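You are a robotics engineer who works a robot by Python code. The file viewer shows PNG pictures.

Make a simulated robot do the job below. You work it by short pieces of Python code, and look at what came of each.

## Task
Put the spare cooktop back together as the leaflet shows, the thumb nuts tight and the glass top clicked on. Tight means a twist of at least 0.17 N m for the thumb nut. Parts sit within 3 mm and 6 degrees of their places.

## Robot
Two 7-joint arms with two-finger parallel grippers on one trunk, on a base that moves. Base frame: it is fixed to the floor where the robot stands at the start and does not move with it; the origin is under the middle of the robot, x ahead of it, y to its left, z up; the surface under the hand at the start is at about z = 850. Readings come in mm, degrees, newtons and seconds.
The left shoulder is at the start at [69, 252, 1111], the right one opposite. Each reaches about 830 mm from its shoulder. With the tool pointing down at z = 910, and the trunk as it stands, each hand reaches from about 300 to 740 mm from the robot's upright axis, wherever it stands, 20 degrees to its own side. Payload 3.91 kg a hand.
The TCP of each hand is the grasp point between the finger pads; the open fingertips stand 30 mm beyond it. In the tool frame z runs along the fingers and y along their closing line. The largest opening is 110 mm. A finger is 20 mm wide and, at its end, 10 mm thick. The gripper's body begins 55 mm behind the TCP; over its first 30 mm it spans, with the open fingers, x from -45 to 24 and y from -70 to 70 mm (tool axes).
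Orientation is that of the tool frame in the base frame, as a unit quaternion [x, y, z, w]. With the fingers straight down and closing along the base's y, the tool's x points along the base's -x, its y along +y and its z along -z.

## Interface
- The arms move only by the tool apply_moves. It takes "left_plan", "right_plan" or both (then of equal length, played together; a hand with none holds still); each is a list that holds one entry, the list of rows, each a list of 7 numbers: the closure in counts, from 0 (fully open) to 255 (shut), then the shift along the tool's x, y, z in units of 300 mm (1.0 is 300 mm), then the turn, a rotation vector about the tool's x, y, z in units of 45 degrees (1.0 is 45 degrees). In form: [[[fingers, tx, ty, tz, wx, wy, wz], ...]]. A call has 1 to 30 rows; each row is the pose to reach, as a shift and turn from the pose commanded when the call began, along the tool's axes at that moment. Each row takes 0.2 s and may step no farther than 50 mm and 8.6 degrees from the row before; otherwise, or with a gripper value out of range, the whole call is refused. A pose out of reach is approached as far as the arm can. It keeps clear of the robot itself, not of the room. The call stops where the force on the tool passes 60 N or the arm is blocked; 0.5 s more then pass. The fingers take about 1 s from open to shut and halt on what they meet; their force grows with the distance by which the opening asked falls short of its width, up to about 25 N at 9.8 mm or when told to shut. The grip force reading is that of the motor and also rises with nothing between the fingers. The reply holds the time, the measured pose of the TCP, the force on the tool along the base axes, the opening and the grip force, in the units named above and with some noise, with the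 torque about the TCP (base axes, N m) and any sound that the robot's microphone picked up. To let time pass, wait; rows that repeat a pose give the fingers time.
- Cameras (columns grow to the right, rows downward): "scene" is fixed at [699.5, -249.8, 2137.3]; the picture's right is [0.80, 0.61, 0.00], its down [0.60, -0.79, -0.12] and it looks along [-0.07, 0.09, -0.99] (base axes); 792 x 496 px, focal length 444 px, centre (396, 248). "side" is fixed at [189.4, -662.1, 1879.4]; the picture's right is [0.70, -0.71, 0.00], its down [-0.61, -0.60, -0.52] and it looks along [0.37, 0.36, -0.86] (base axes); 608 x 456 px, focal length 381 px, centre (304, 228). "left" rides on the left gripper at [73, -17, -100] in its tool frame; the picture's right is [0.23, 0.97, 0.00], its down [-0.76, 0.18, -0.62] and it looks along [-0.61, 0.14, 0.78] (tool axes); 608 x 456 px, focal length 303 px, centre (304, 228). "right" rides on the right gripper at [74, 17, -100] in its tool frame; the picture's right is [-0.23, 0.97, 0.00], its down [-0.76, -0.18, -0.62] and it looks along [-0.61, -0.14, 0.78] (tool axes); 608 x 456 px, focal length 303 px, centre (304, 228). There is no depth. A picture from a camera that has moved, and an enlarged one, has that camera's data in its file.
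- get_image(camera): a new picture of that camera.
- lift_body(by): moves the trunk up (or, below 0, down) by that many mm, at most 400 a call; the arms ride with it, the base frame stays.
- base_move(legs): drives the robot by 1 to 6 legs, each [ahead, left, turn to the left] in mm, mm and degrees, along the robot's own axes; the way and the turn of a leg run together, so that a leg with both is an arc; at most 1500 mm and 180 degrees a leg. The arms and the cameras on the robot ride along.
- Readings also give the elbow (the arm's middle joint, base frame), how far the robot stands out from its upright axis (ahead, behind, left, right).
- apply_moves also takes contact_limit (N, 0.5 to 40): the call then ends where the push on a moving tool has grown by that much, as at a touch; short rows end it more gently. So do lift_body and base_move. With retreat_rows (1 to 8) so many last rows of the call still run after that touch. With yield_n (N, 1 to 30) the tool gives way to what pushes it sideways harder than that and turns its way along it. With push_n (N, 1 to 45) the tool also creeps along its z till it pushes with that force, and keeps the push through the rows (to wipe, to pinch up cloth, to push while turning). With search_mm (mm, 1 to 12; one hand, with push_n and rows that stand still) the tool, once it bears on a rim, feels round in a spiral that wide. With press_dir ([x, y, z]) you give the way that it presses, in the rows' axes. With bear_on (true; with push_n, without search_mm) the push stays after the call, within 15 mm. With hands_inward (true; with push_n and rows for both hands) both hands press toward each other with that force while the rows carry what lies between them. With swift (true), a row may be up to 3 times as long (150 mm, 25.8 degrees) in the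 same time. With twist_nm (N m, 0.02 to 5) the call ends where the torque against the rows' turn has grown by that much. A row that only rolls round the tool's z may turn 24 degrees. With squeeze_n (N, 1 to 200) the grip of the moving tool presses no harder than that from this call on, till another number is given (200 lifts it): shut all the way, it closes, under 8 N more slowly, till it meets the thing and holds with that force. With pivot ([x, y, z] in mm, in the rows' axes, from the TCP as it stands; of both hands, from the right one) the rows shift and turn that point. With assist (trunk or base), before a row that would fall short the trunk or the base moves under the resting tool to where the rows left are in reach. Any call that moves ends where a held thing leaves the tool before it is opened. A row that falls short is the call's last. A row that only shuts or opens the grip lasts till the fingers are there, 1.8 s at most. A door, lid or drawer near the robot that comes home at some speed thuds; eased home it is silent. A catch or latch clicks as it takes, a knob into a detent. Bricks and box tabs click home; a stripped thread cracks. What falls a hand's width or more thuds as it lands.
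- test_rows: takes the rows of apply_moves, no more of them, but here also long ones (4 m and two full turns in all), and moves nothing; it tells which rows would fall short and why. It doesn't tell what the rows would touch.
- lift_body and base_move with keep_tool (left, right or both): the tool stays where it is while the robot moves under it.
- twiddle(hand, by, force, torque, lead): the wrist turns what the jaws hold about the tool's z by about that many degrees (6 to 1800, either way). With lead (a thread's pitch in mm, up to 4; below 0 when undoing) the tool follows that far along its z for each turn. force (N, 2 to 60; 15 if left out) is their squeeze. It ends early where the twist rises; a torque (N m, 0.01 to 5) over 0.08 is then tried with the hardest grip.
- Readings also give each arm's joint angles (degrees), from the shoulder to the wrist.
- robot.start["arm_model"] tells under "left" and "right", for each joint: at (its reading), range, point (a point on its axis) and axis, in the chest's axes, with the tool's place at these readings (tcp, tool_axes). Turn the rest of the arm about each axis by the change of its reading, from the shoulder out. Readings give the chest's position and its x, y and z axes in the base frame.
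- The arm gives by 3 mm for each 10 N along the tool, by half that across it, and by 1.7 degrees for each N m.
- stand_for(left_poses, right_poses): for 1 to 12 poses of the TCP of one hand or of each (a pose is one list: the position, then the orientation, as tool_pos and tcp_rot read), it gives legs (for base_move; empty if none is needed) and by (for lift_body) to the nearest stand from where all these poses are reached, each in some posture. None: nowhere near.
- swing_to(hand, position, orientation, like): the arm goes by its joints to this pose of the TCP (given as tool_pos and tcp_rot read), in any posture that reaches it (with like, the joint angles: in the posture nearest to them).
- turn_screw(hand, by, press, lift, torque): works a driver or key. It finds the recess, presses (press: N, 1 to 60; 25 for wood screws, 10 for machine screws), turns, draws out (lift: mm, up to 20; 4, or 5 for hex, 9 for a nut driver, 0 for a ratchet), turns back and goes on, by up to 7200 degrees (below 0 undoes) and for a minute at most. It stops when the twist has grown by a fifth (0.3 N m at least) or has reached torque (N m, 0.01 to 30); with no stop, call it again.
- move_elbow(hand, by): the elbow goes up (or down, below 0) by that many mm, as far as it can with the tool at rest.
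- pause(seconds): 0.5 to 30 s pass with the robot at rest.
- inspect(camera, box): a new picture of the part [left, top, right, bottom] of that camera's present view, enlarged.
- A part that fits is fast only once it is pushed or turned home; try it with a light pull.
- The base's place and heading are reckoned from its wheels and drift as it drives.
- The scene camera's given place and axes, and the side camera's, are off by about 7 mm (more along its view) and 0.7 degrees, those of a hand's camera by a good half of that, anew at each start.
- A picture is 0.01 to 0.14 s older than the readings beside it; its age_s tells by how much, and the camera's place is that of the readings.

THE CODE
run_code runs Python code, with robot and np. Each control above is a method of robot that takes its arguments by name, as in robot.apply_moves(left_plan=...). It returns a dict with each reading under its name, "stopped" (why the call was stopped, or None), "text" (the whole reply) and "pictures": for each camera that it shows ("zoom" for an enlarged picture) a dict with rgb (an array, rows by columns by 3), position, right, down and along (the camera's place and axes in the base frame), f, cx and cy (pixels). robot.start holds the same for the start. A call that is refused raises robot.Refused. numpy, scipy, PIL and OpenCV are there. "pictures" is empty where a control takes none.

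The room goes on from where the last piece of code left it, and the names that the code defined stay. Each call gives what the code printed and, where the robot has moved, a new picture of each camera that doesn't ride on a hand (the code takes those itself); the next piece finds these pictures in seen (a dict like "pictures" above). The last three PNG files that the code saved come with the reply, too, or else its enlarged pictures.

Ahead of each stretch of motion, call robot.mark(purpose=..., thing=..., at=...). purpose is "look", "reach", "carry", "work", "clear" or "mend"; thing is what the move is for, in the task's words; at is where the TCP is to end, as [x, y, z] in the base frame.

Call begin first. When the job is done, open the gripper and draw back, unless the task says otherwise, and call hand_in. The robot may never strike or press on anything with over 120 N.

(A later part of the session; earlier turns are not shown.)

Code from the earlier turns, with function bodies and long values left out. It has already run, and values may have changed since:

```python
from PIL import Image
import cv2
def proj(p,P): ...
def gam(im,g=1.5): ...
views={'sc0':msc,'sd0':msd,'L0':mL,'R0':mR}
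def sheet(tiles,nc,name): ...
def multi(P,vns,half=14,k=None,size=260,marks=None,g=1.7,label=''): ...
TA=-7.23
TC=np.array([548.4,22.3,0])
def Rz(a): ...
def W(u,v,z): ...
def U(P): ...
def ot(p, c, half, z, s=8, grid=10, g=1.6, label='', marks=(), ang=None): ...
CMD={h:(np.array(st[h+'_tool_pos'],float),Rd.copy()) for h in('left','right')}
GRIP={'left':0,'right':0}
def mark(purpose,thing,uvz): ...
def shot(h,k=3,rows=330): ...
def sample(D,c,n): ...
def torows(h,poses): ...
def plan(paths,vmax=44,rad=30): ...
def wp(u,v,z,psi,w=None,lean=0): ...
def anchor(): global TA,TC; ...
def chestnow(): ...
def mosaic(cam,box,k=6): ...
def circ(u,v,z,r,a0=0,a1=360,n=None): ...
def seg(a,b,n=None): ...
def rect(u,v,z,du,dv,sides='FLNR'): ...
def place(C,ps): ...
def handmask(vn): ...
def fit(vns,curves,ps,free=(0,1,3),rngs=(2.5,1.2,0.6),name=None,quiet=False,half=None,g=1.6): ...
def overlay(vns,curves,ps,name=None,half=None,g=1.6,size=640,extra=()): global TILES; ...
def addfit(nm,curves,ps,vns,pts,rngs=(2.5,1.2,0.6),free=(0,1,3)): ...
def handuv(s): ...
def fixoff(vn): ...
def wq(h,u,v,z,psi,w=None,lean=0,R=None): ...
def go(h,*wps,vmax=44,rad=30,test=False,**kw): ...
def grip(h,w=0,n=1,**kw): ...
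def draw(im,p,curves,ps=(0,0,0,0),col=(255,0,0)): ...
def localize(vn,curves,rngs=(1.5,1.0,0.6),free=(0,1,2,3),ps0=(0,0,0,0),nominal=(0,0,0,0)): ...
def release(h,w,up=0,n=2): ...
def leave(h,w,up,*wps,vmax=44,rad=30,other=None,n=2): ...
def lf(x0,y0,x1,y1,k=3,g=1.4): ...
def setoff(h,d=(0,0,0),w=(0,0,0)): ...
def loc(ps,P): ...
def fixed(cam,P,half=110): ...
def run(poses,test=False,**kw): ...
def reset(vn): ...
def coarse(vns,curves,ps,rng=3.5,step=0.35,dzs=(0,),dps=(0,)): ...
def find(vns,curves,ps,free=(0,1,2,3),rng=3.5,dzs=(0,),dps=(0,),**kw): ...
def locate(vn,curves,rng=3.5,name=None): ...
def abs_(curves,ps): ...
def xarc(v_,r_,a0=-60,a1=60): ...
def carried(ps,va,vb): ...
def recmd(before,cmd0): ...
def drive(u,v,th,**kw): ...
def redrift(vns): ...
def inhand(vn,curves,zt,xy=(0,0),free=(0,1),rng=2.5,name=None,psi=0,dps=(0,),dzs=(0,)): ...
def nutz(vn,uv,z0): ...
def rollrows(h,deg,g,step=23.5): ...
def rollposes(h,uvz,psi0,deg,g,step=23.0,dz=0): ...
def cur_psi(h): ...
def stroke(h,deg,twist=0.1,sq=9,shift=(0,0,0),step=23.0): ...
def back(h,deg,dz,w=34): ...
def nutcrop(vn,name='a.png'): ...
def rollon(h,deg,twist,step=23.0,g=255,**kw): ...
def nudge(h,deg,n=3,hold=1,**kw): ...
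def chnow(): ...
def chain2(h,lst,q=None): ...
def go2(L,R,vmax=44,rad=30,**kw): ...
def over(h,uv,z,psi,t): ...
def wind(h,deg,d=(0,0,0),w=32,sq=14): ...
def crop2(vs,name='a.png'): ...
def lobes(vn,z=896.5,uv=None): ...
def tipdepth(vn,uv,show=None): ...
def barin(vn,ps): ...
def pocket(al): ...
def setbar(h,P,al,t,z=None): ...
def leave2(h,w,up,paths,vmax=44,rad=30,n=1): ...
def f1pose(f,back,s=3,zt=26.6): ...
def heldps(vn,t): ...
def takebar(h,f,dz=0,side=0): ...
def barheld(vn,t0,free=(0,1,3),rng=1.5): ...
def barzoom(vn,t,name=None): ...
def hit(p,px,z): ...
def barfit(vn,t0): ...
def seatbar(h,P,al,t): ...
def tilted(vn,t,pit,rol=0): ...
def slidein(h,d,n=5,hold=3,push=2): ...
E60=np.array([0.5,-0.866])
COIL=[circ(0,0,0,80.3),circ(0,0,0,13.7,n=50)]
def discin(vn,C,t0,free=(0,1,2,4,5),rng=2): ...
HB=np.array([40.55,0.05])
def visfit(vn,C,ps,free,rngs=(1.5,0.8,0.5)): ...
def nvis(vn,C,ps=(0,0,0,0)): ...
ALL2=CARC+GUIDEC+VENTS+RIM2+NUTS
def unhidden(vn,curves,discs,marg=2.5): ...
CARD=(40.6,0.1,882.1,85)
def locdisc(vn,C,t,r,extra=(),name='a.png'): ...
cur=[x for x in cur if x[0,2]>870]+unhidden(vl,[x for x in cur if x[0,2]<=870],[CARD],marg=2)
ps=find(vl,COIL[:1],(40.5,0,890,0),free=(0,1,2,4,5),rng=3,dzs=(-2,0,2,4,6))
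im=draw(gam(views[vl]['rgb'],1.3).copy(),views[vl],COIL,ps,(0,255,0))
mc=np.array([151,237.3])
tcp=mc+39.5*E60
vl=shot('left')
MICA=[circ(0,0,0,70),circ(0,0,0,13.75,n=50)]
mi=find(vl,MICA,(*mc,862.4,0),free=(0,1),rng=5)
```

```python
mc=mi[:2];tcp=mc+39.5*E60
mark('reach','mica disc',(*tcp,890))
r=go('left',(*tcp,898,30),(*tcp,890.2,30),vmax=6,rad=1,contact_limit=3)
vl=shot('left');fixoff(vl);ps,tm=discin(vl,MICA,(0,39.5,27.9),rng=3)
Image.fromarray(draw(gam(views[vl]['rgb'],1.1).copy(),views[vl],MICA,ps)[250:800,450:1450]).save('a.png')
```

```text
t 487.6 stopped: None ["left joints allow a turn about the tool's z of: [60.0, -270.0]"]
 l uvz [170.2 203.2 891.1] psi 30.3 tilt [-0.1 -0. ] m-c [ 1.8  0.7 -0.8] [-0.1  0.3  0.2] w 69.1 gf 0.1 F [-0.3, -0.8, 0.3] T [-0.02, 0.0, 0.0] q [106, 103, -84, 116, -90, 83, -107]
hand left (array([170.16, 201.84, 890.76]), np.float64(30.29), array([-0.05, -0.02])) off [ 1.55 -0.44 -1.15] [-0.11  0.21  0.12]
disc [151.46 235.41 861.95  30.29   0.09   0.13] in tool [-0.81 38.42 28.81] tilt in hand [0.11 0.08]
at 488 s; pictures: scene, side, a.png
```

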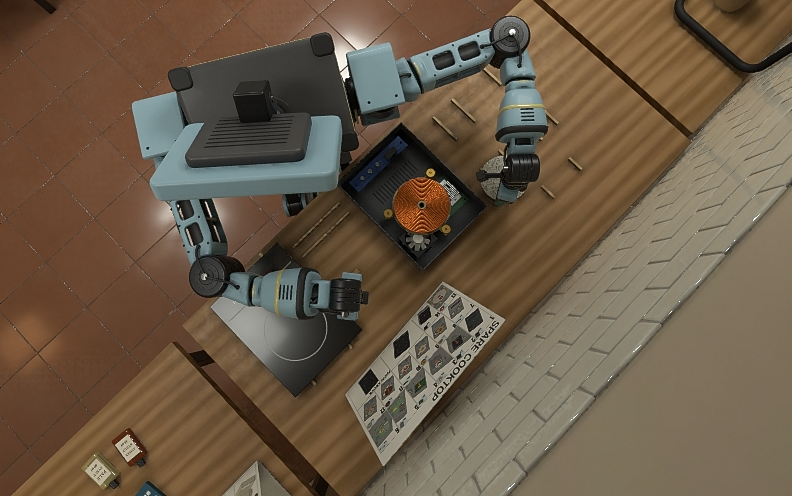

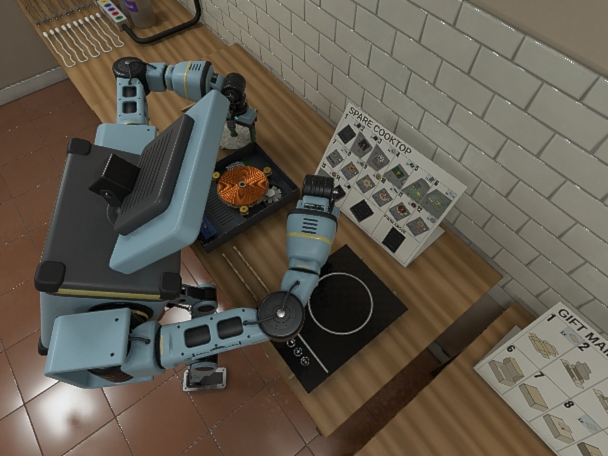

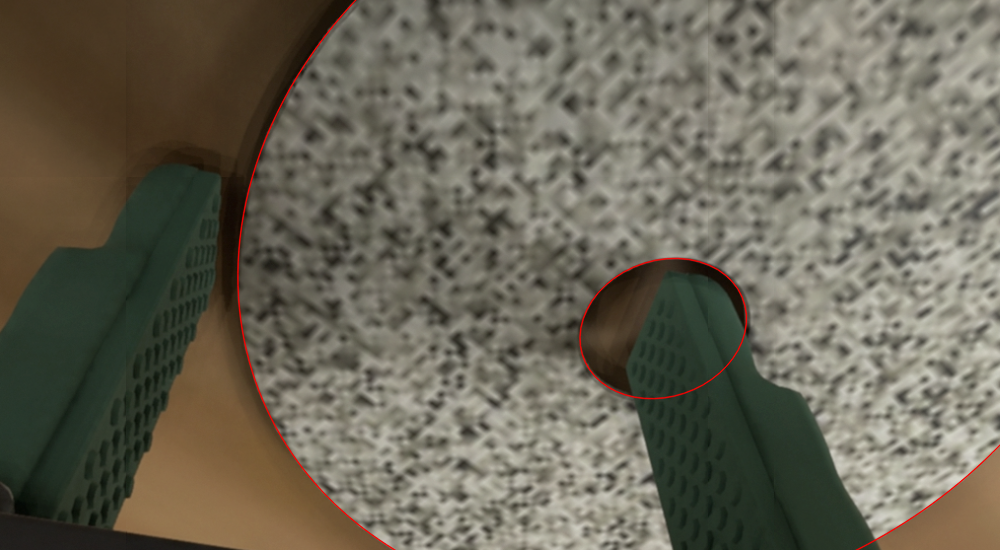

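```python
p,R=CMD['left'];pn=p+R@np.array([-0.3,-0.5,1.2])
r=run({'left':[(pn,R,GRIP['left']),(pn,R,255)]},squeeze_n=12)
v0=shot('left');fixoff(v0);ps,tm=discin(v0,MICA,(-0.4,39.5,27.7),rng=2)
mark('carry','mica disc',(*tcp,903));p,R=CMD['left']
r=run({'left':[(p+[0,0,z],R,255) for z in (2,7,12)]})
vl=shot('left');ps,tm=discin(vl,MICA,tm)
Image.fromarray(draw(gam(views[vl]['rgb'],1.1).copy(),views[vl],MICA,ps)[250:800,450:1450]).save('a.png')
```

```text
t 488.8 stopped: None ["left joints allow a turn about the tool's z of: [60.0, -270.0]"]
 l uvz [170.2 202.7 889.5] psi 30.3 tilt [-0.1 -0. ] m-c [ 1.2  0.5 -1.2] [-0.1  0.3  0.2] w 59.3 gf 11.9 F [-1.4, -0.4, -0.5] T [0.0, -0.01, 0.04] q [106, 103, -84, 116, -90, 83, -107]
hand left (array([170.65, 201.89, 889.64]), np.float64(30.33), array([-0.04, -0.  ])) off [ 1.53 -0.12 -1.07] [-0.09  0.2   0.17]
disc [150.9  236.13 862.18  30.33   0.07   0.24] in tool [-0.26 39.52 27.47] tilt in hand [0.07 0.2 ]
t 489.7 stopped: None ["left joints allow a turn about the tool's z of: [60.0, -270.0]"]
 l uvz [171.3 202.  901.7] psi 30.3 tilt [0. 0.] m-c [ 2.2 -0.3 -1. ] [-0.1  0.2  0.2] w 59.3 gf 12.2 F [0.7, 0.9, -0.5] T [0.01, 0.02, 0.03] q [107, 103, -82, 116, -90, 85, -107]
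disc [151.61 235.94 874.28  30.28   0.     0.18] in tool [-0.29 39.54 27.48] tilt in hand [0.07 0.19]
at 490 s; pictures: scene, side, a.png
```

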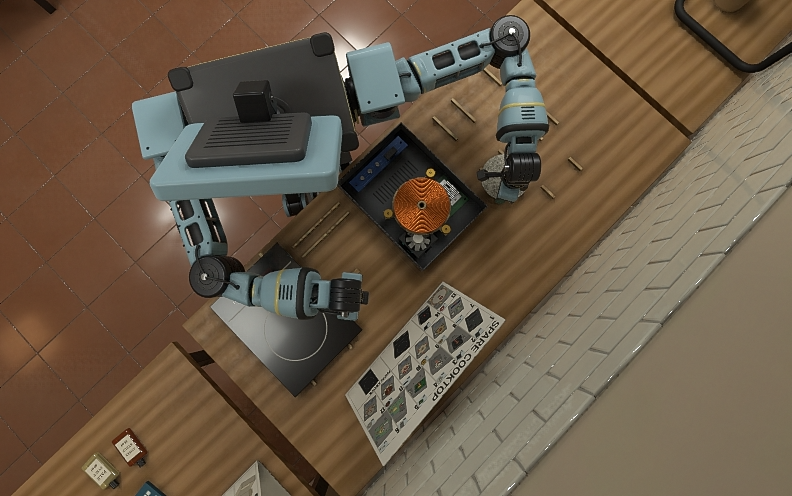

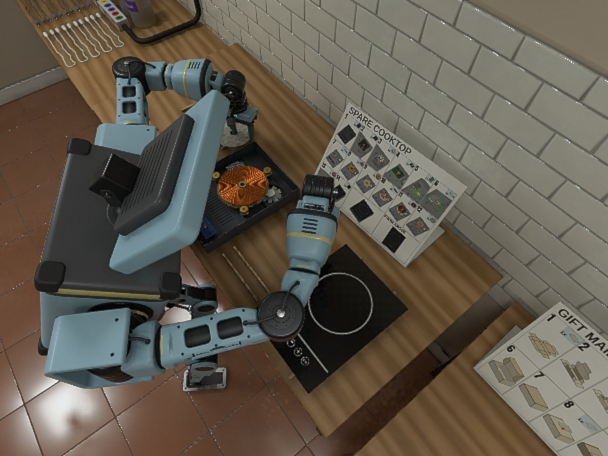

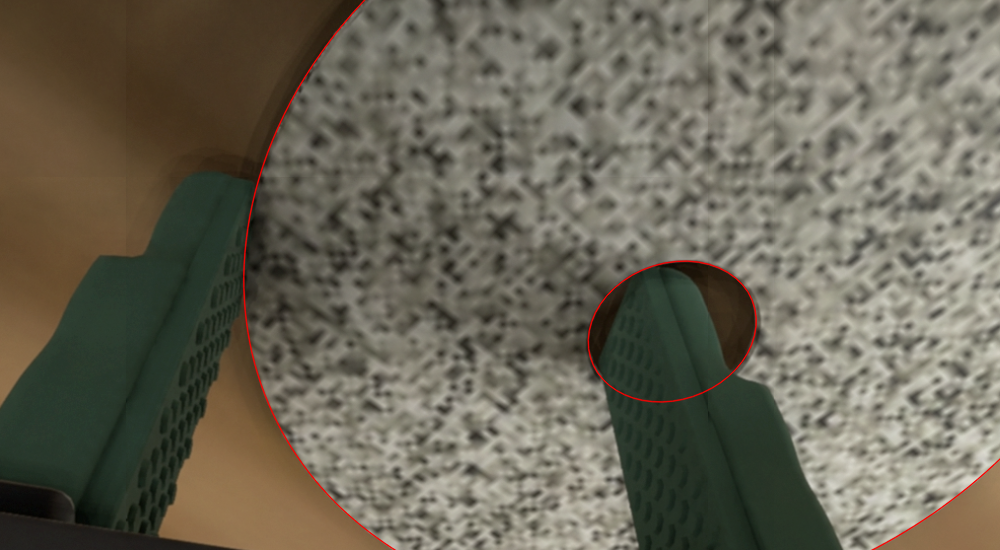

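```python
o=over('left',HB,930,30,tm);mark('carry','mica disc',o[:3]);setoff('left',(0.4,0.0,-0.3),(-0.15,0,-0.1))
r=go('left',(168,196,955,30),(o[0]+6,o[1]+14,955,30),(o[0],o[1],944,30),o,vmax=36,rad=20)
vl=shot('left');COD=(40.9,0.7,891.9,80.3)
ps,t=locdisc(vl,MICA,tm,70,extra=[COD]);Image.open('a.png').resize((1216,660)).save('a.png')
```

```text
t 492.4 stopped: None ["left joints allow a turn about the tool's z of: [120.0, -220.0]"]
 l uvz [ 60.  -35.2 929.3] psi 30.3 tilt [-0.1 -0. ] m-c [ 0.2 -0.9 -1. ] [-0.2  0.1  0.2] w 59.3 gf 12.3 F [-0.2, -0.1, -0.9] T [-0.03, 0.0, 0.02] q [109, 70, -75, 138, -89, 96, -52]
fit ['L169'] [ 1.08 -0.58  0.13 -0.08  0.    0.  ] n 394 med 0.09 in 98%
hand left (array([ 59.56, -35.06, 929.86]), np.float64(30.34), array([-0.04, -0.05])) off [-0.11 -0.72 -0.44] [-0.2   0.04  0.24]
disc [ 39.73  -0.72 902.37  30.34  -0.05   0.04] in tool [-0.26 39.66 27.48] tilt in hand [0. 0.]
off the hub [-0.82 -0.77]
at 492 s; pictures: scene, side, a.png
```

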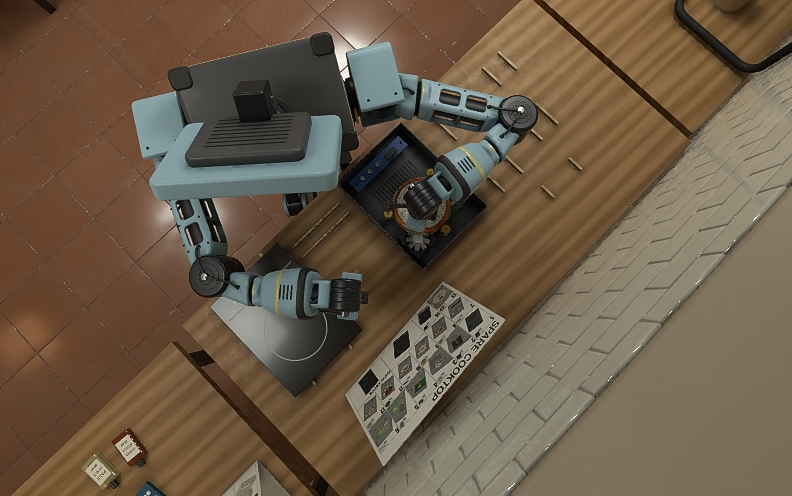

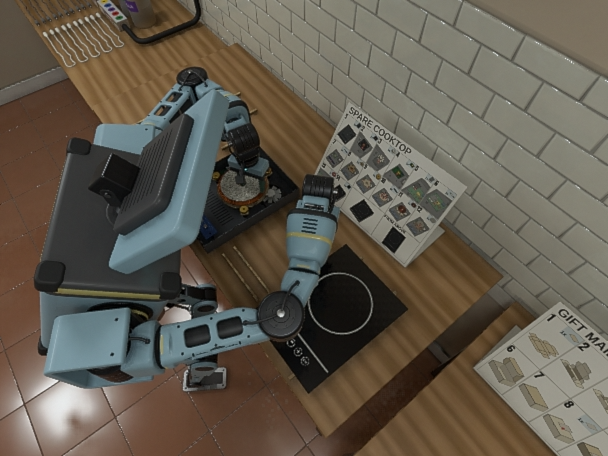

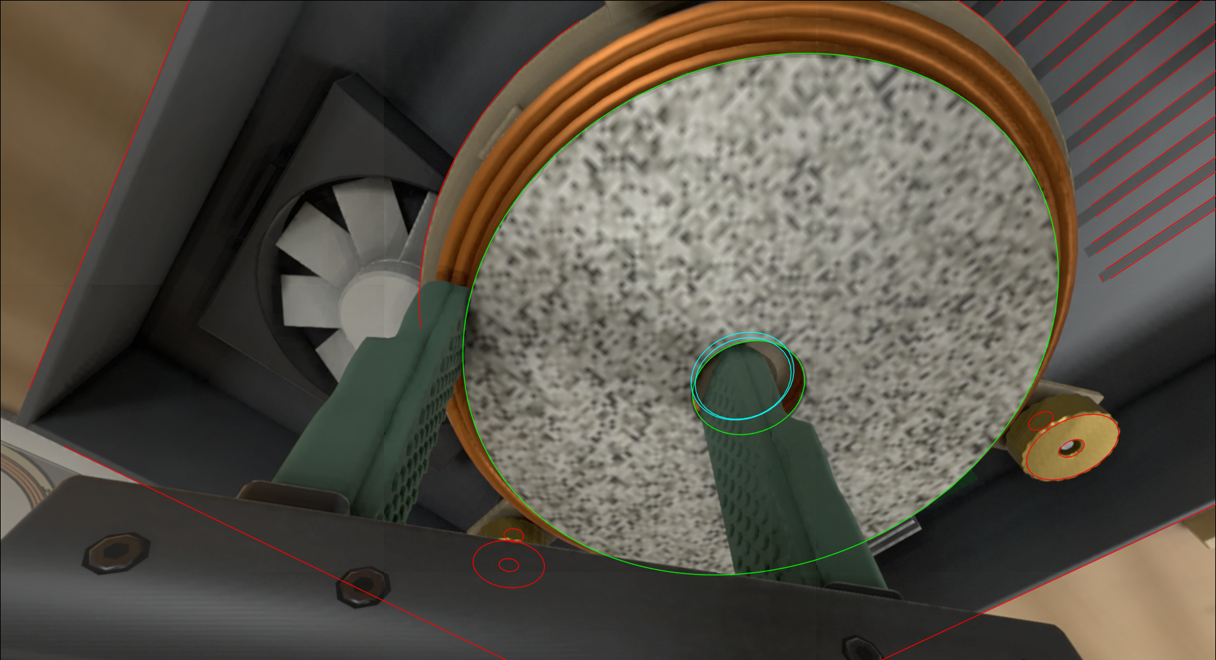

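```python
p,R=CMD['left'];d=Rz(TA)@np.array([0.65,0.75,-2.5])
r=run({'left':[(p+d*0.6,R,255),(p+d,R,255)]})
vl=shot('left');ps,t=locdisc(vl,MICA,tm,70,extra=[COD]);Image.open('a.png').crop((900,400,1400,750)).resize((1000,700)).save('a.png')
```

```text
t 493.1 stopped: None ["left joints allow a turn about the tool's z of: [120.0, -220.0]"]
 l uvz [ 62.2 -34.6 926.3] psi 30.3 tilt [-0.1 -0. ] m-c [ 1.8 -1.3 -1.5] [-0.2  0.1  0.2] w 59.3 gf 11.8 F [-0.4, 0.3, 0.2] T [-0.02, -0.01, 0.03] q [108, 70, -76, 138, -89, 96, -52]
fit ['L170'] [ 1.32 -0.2  -0.58 -0.02  0.    0.  ] n 367 med 0.09 in 99%
hand left (array([ 60.89, -34.08, 927.02]), np.float64(30.29), array([-0.04, -0.04])) off [ 0.58 -0.5  -0.78] [-0.19  0.04  0.19]
disc [ 41.1    0.24 899.53  30.29  -0.04   0.04] in tool [-0.25 39.62 27.48] tilt in hand [0. 0.]
off the hub [0.55 0.19]
at 493 s; pictures: scene, side, a.png
```

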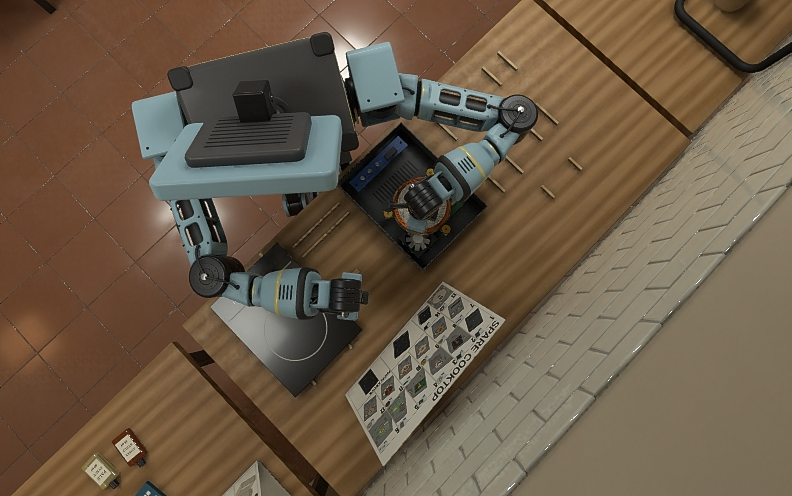

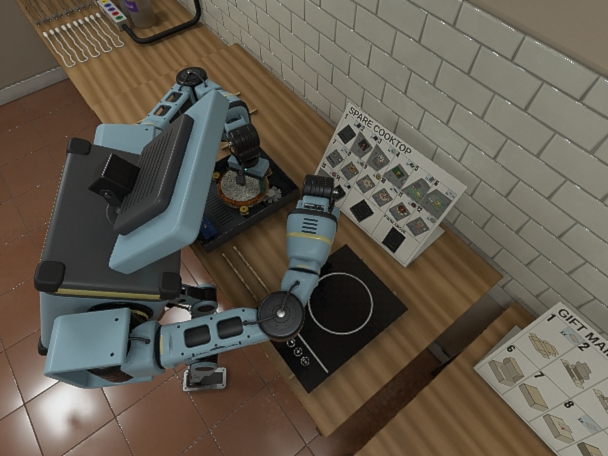

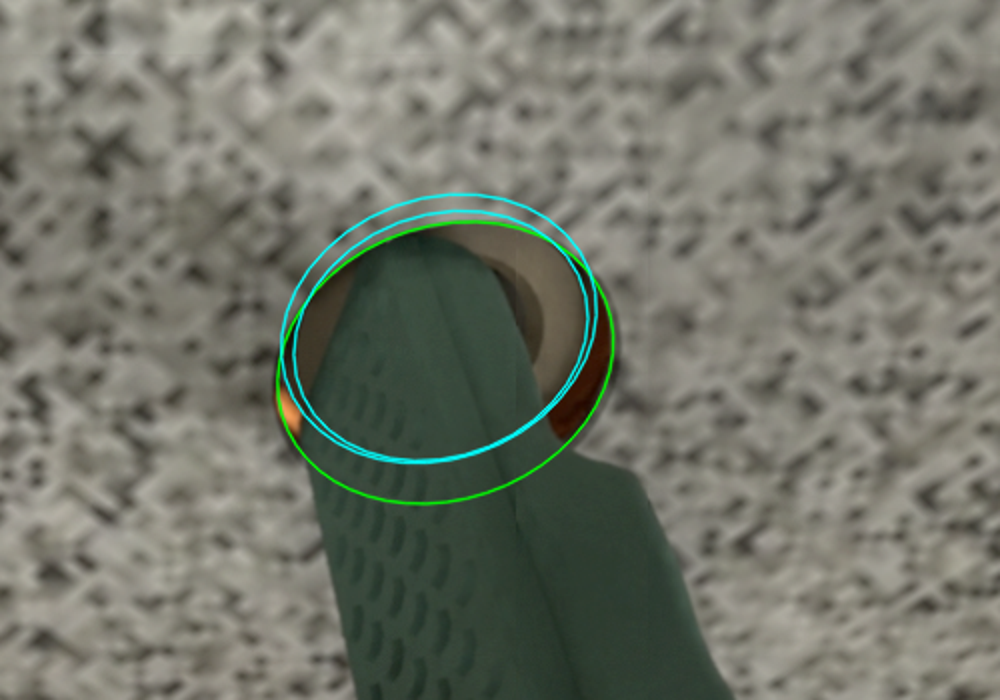

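```python
mark('clear','mica disc',(61,-34,927))
r=grip('left',66.5)
def loctop(v):
    cur=unhidden(v,ALL2,[COD]);cur=[x for x in cur if x[0,2]>870]+unhidden(v,[x for x in cur if x[0,2]<=870],[CARD],marg=2);locate(v,cur,3.5);return cur
vl=shot('left');loctop(vl)
ps=find(vl,MICA[:1],(40.8,0.2,894.5,0),free=(0,1,2,4,5),rng=3,dzs=(-1.5,0,1.5,3))
im=draw(gam(views[vl]['rgb'],1.3).copy(),views[vl],MICA[:1],ps,(0,255,0));Image.fromarray(im).resize((1216,660)).save('b.png')
Image.fromarray(cv2.resize(gam(views[vl]['rgb'][450:700,980:1280],1.4),None,fx=3,fy=3,interpolation=cv2.INTER_CUBIC)).save('a.png')
```

```text
t 493.7 stopped: None ["left joints allow a turn about the tool's z of: [120.0, -220.0]"]
 l uvz [ 62.3 -34.6 926.2] psi 29.8 tilt [ 0.  -0.1] m-c [ 1.9 -1.3 -1.6] [-0.3 -0.  -0.3] w 66.5 gf 0.0 F [-1.3, -0.9, 0.7] T [0.02, 0.01, 0.01] q [108, 70, -76, 138, -89, 96, -53]
fit ['L171'] [ 1.34 -1.36 -0.67  0.    0.    0.  ] n 357 med 0.09 in 98%
hand left (array([ 61.03, -33.63, 926.92]), np.float64(29.84), array([ 0.03, -0.13])) off [ 0.72 -0.05 -0.88] [-0.28 -0.03 -0.26]
fit ['L171'] [ 41.26   0.13 894.51   0.     0.06   0.11] n 161 med 0.05 in 100%
at 494 s; pictures: scene, side, b.png, a.png
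```

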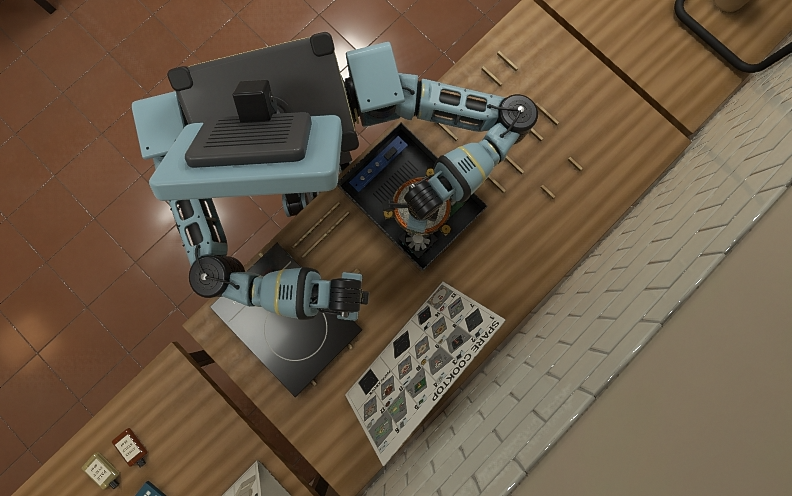

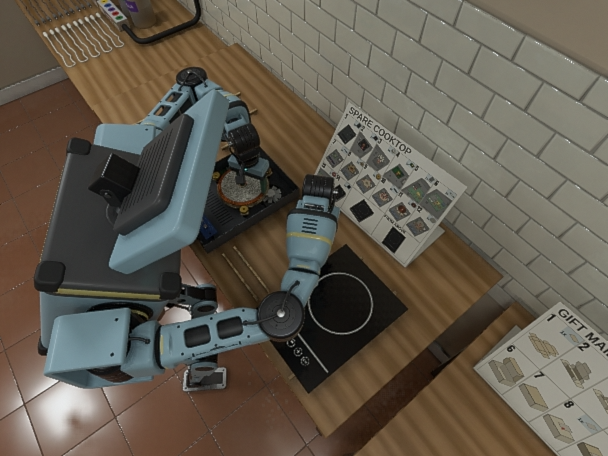

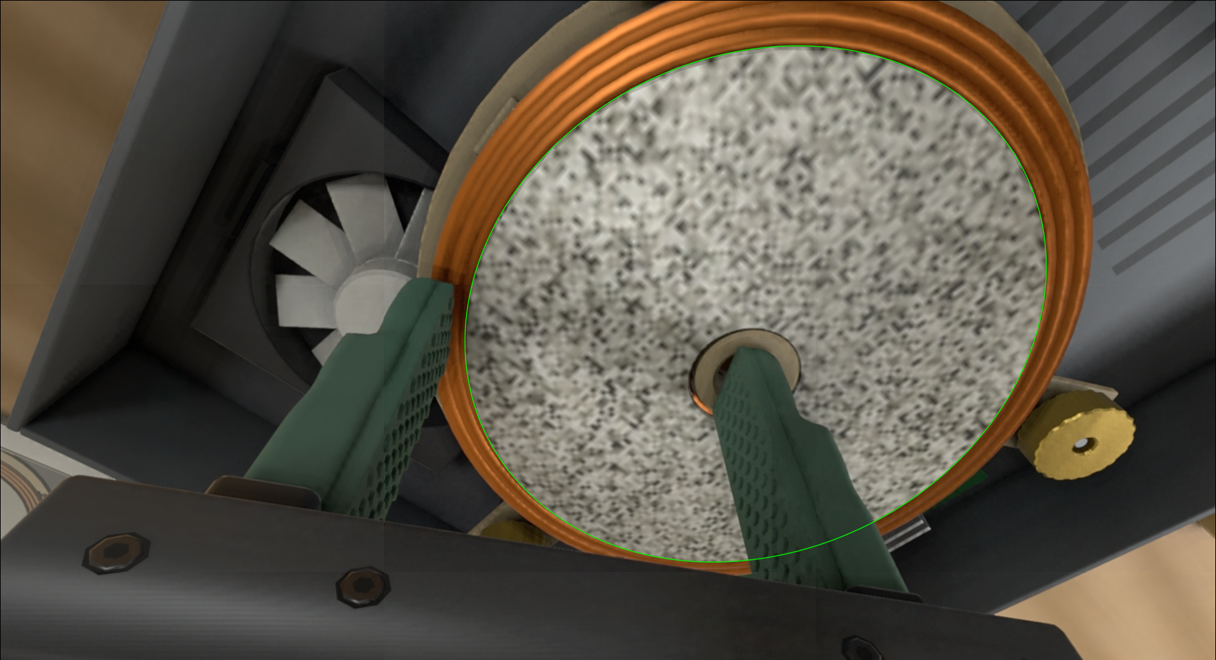

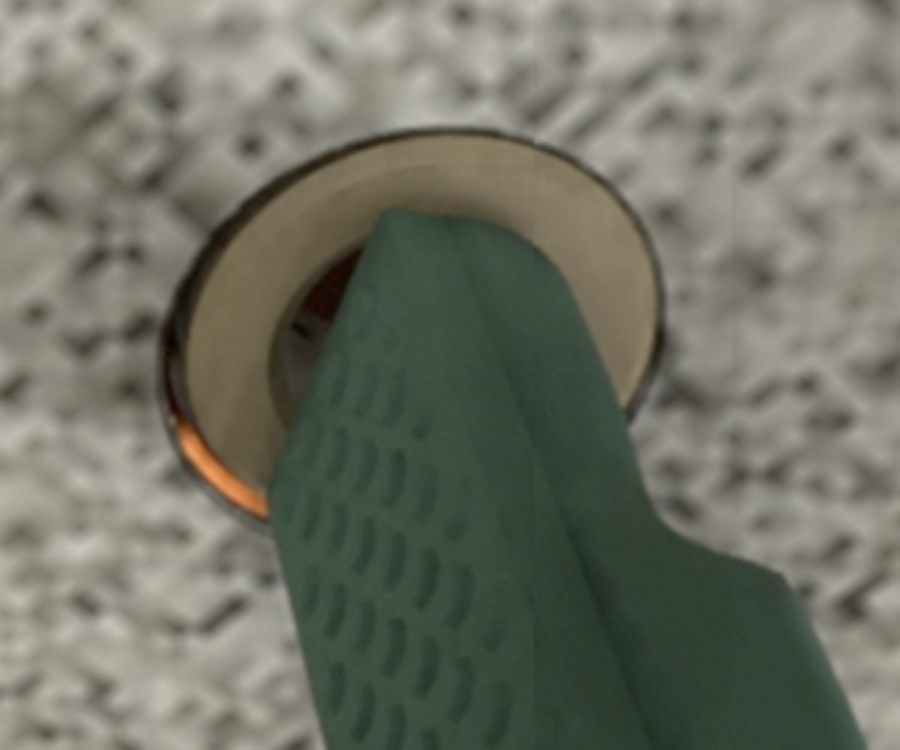

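```python
def seeing(P,dmax=450):
    out=[]
    for vn,p in views.items():
        try:
            d=(P-p['position'])@p['along'];uv=proj(p,P);H_,W_=p['rgb'].shape[:2]
            if 40<d<dmax and 20<uv[0]<W_-20 and 20<uv[1]<H_-20 and handmask(vn)[int(uv[1]),int(uv[0])]==0: out.append((vn,U(p['position']).round(0).astype(int).tolist()))
        except Exception as e: pass
    return out
for n,x in dict(left=(0,-365,875),leftnear=(-150,-365,875),leftfar=(160,-365,875),right=(100,-623,875),near=(-179,-450,875),far=(169,-500,875)).items(): print(n,seeing(W(*x)))
Image.fromarray(gam(views['R0']['rgb'],1.6)).resize((1216,int(1216*views['R0']['rgb'].shape[0]/views['R0']['rgb'].shape[1]))).save('a.png')
Image.fromarray(gam(views['R72']['rgb'],1.6)).resize((1216,660)).save('b.png')
Image.fromarray(gam(views['R124']['rgb'],1.8)).resize((1216,660)).save('c.png')
```

```text
left [('R2', [-117, -354, 1268]), ('R18', [-84, -554, 1075])]
leftnear [('R0', [-268, -334, 1268]), ('R18', [-84, -554, 1075])]
leftfar [('L0', [-183, -48, 1257]), ('R18', [-84, -554, 1075]), ('R21', [23, -308, 1035]), ('R30', [114, -321, 1046]), ('R47', [113, -336, 985]), ('R48', [113, -336, 985]), ('R119', [24, -353, 1025]), ('R122', [23, -353, 1025]), ('R124', [24, -353, 996]), ('R125', [25, -353, 995]), ('R126', [25, -346, 1065]), ('R128', [26, -351, 1066])]
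right [('R11', [-132, -749, 1033])]
near [('R0', [-268, -334, 1268]), ('R18', [-84, -554, 1075])]
far []
at 494 s; pictures: a.png, b.png, c.png
```

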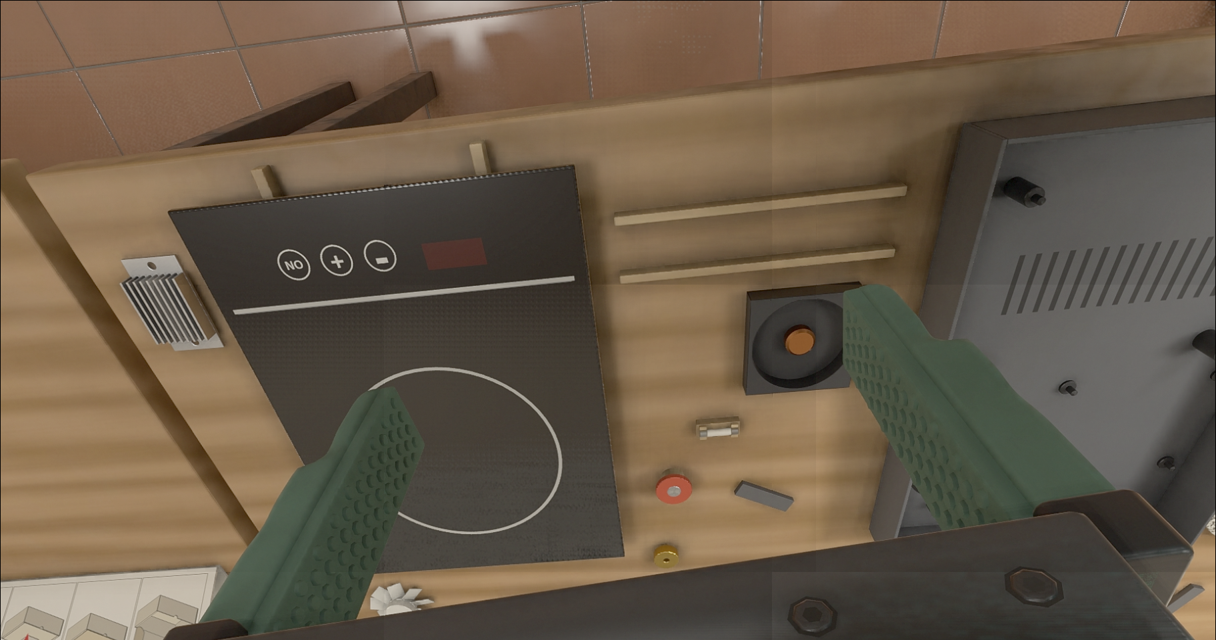

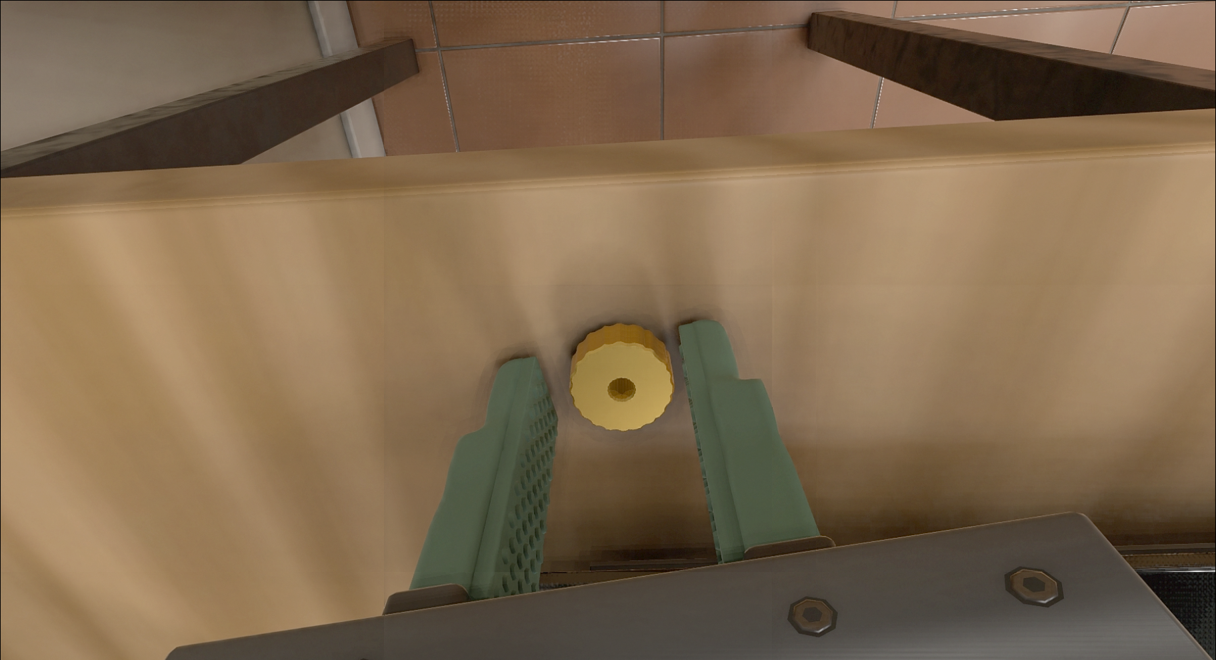

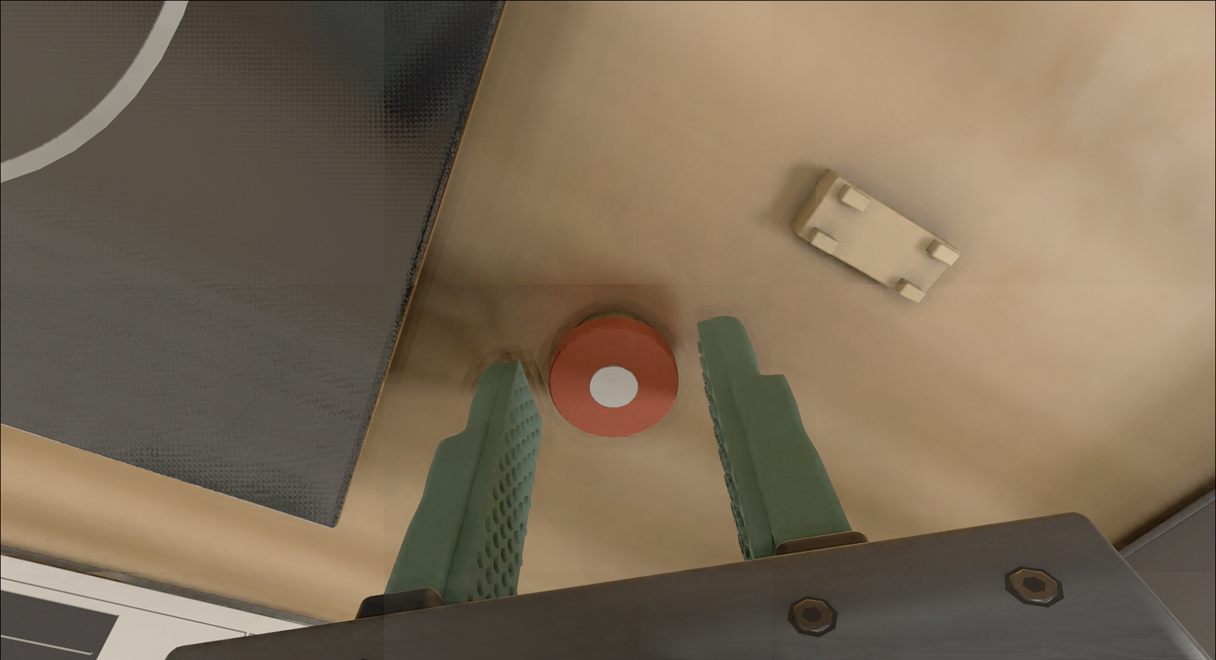

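```python
Image.fromarray(gam(views['R11']['rgb'],1.8)).save('a.png')
a=gam(views['R70']['rgb'][640:990,850:1824],2.0);Image.fromarray(cv2.resize(a,None,fx=1.8,fy=1.8,interpolation=cv2.INTER_CUBIC)).save('b.png')
z=robot.inspect(camera='side',box=[300,340,400,415])['pictures']['zoom']['rgb'];z2=robot.inspect(camera='side',box=[240,300,340,375])['pictures']['zoom']['rgb']
sheet([gam(z2,1.8),gam(z,1.8)],2,'c.png')
```

```text
at 494 s; pictures: a.png, b.png, c.png
```

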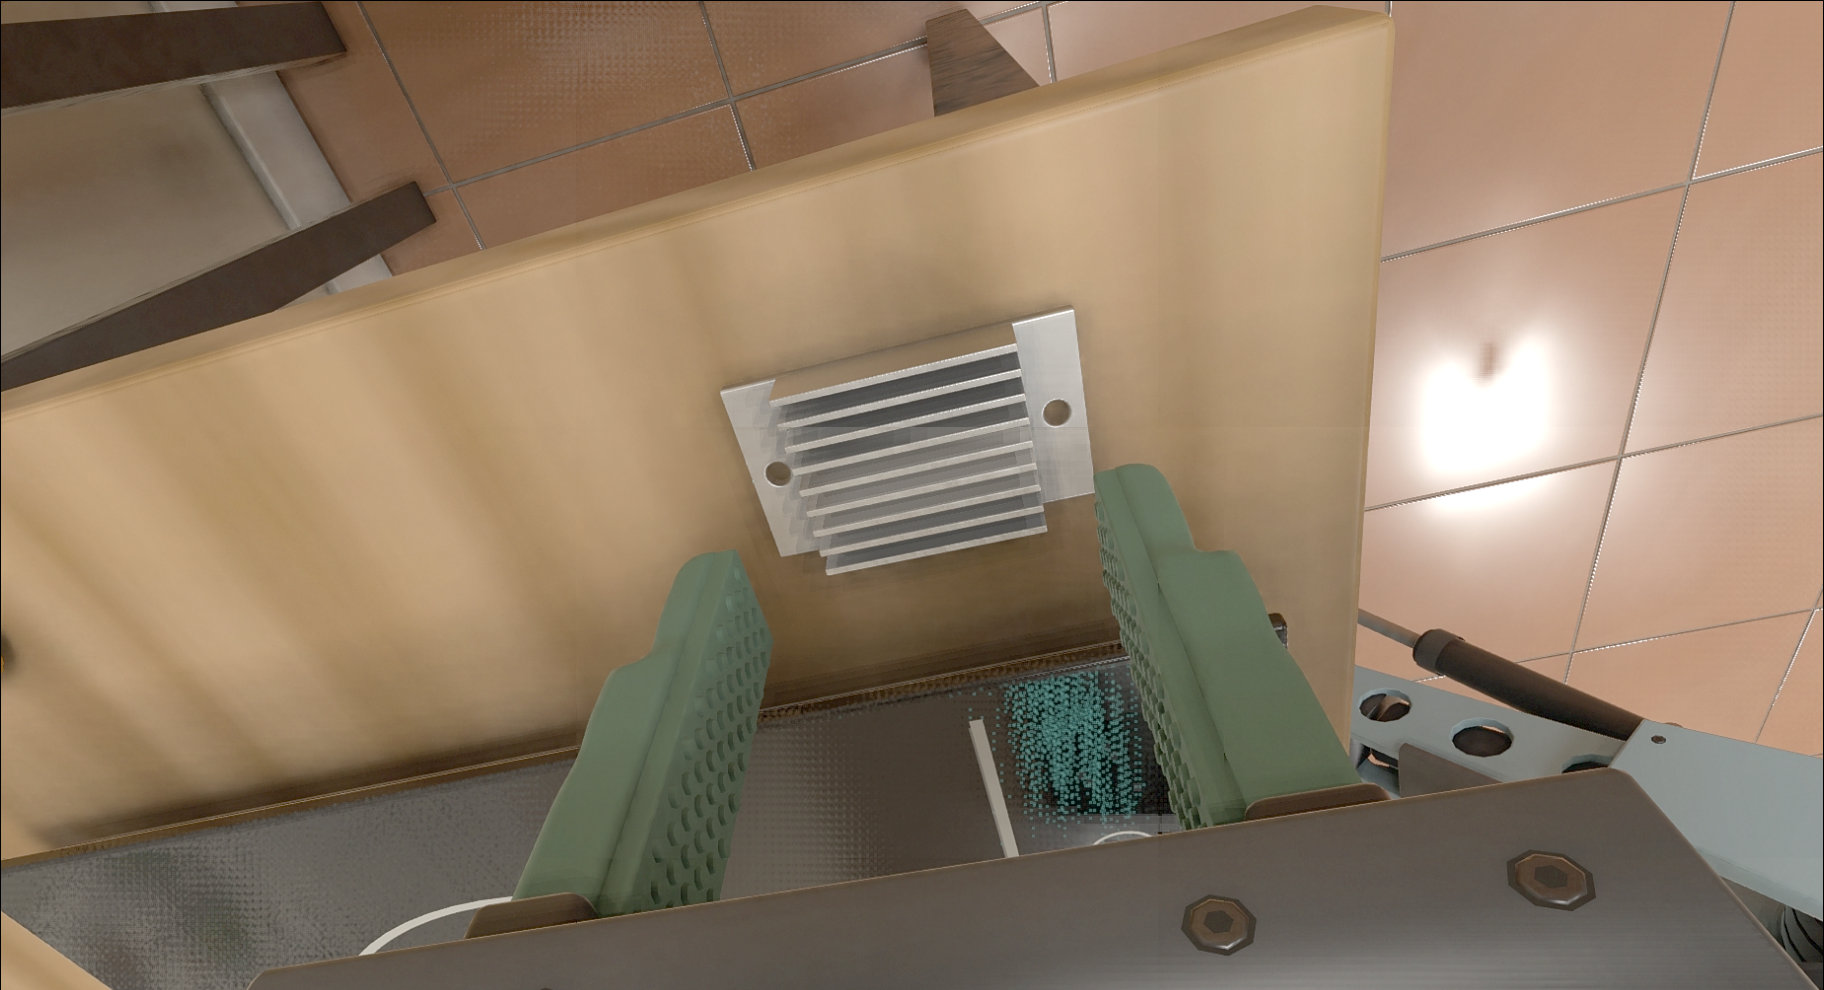

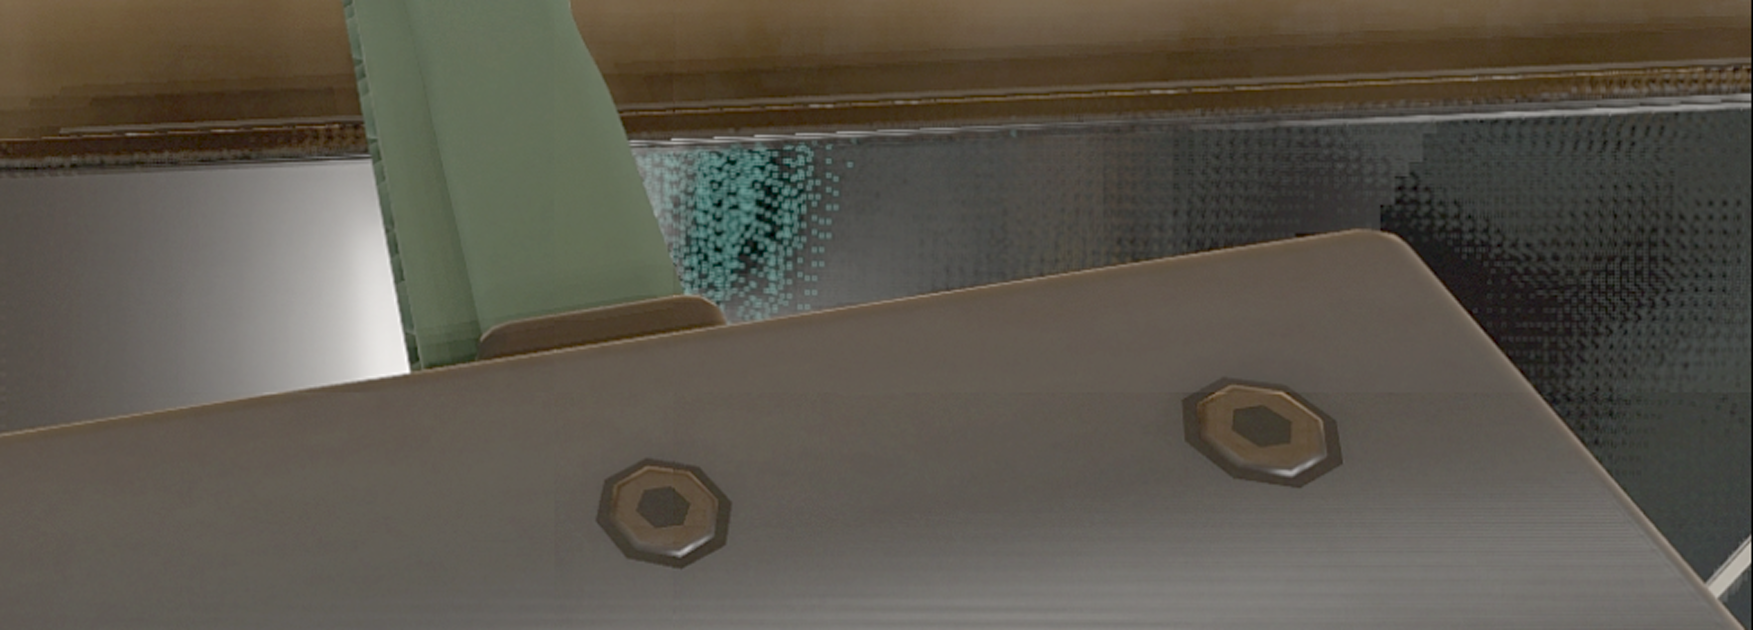

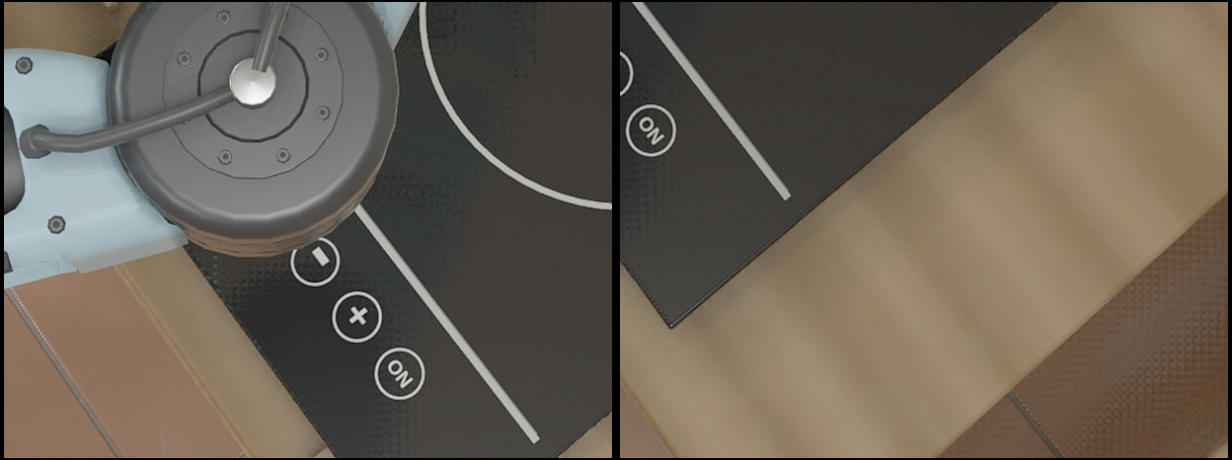

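```python
TILES=[]
T=multi(W(-185,-428,865),['R0','R18','sd0','sc0'],half=25,size=450,g=1.7)
TILES=[]
T2=multi(W(172,-430,865),['L0','R30','R47','sc0'],half=40,size=450,g=1.7)
sheet(list(T)+list(T2),4,'a.png')
# cross-section through the right edge, seen from R70 and R72
def section(vn,us,v0,z0,z1,k=24):
    p=views[vn];zs=np.arange(z1,z0,-1/k);U_,Z_=np.meshgrid(np.arange(us[0],us[1],0.25),zs);P=np.stack([U_,np.full_like(U_,v0),Z_],-1)@Rz(TA).T+TC
    q=proj(p,P).astype(np.float32)-0.5;im=gam(cv2.remap(p['rgb'],q[...,0],q[...,1],cv2.INTER_CUBIC),2.2).copy()
    for z in range(int(z0)+1,int(z1)+1,2): cv2.putText(im,str(z),(2,int((z1-z)*k)+4),0,0.4,(255,255,0),1);cv2.line(im,(32,int((z1-z)*k)),(40,int((z1-z)*k)),(255,255,0))
    return im
sheet([section('R70',(-20,80),-623.5,855,880),section('R72',(-20,80),-623.5,855,880),section('R11',(-60,40),-623.5,855,880),section('R21',(40,140),-365.5,855,880)],4,'b.png')
```

```text
at 494 s; pictures: a.png, b.png
```

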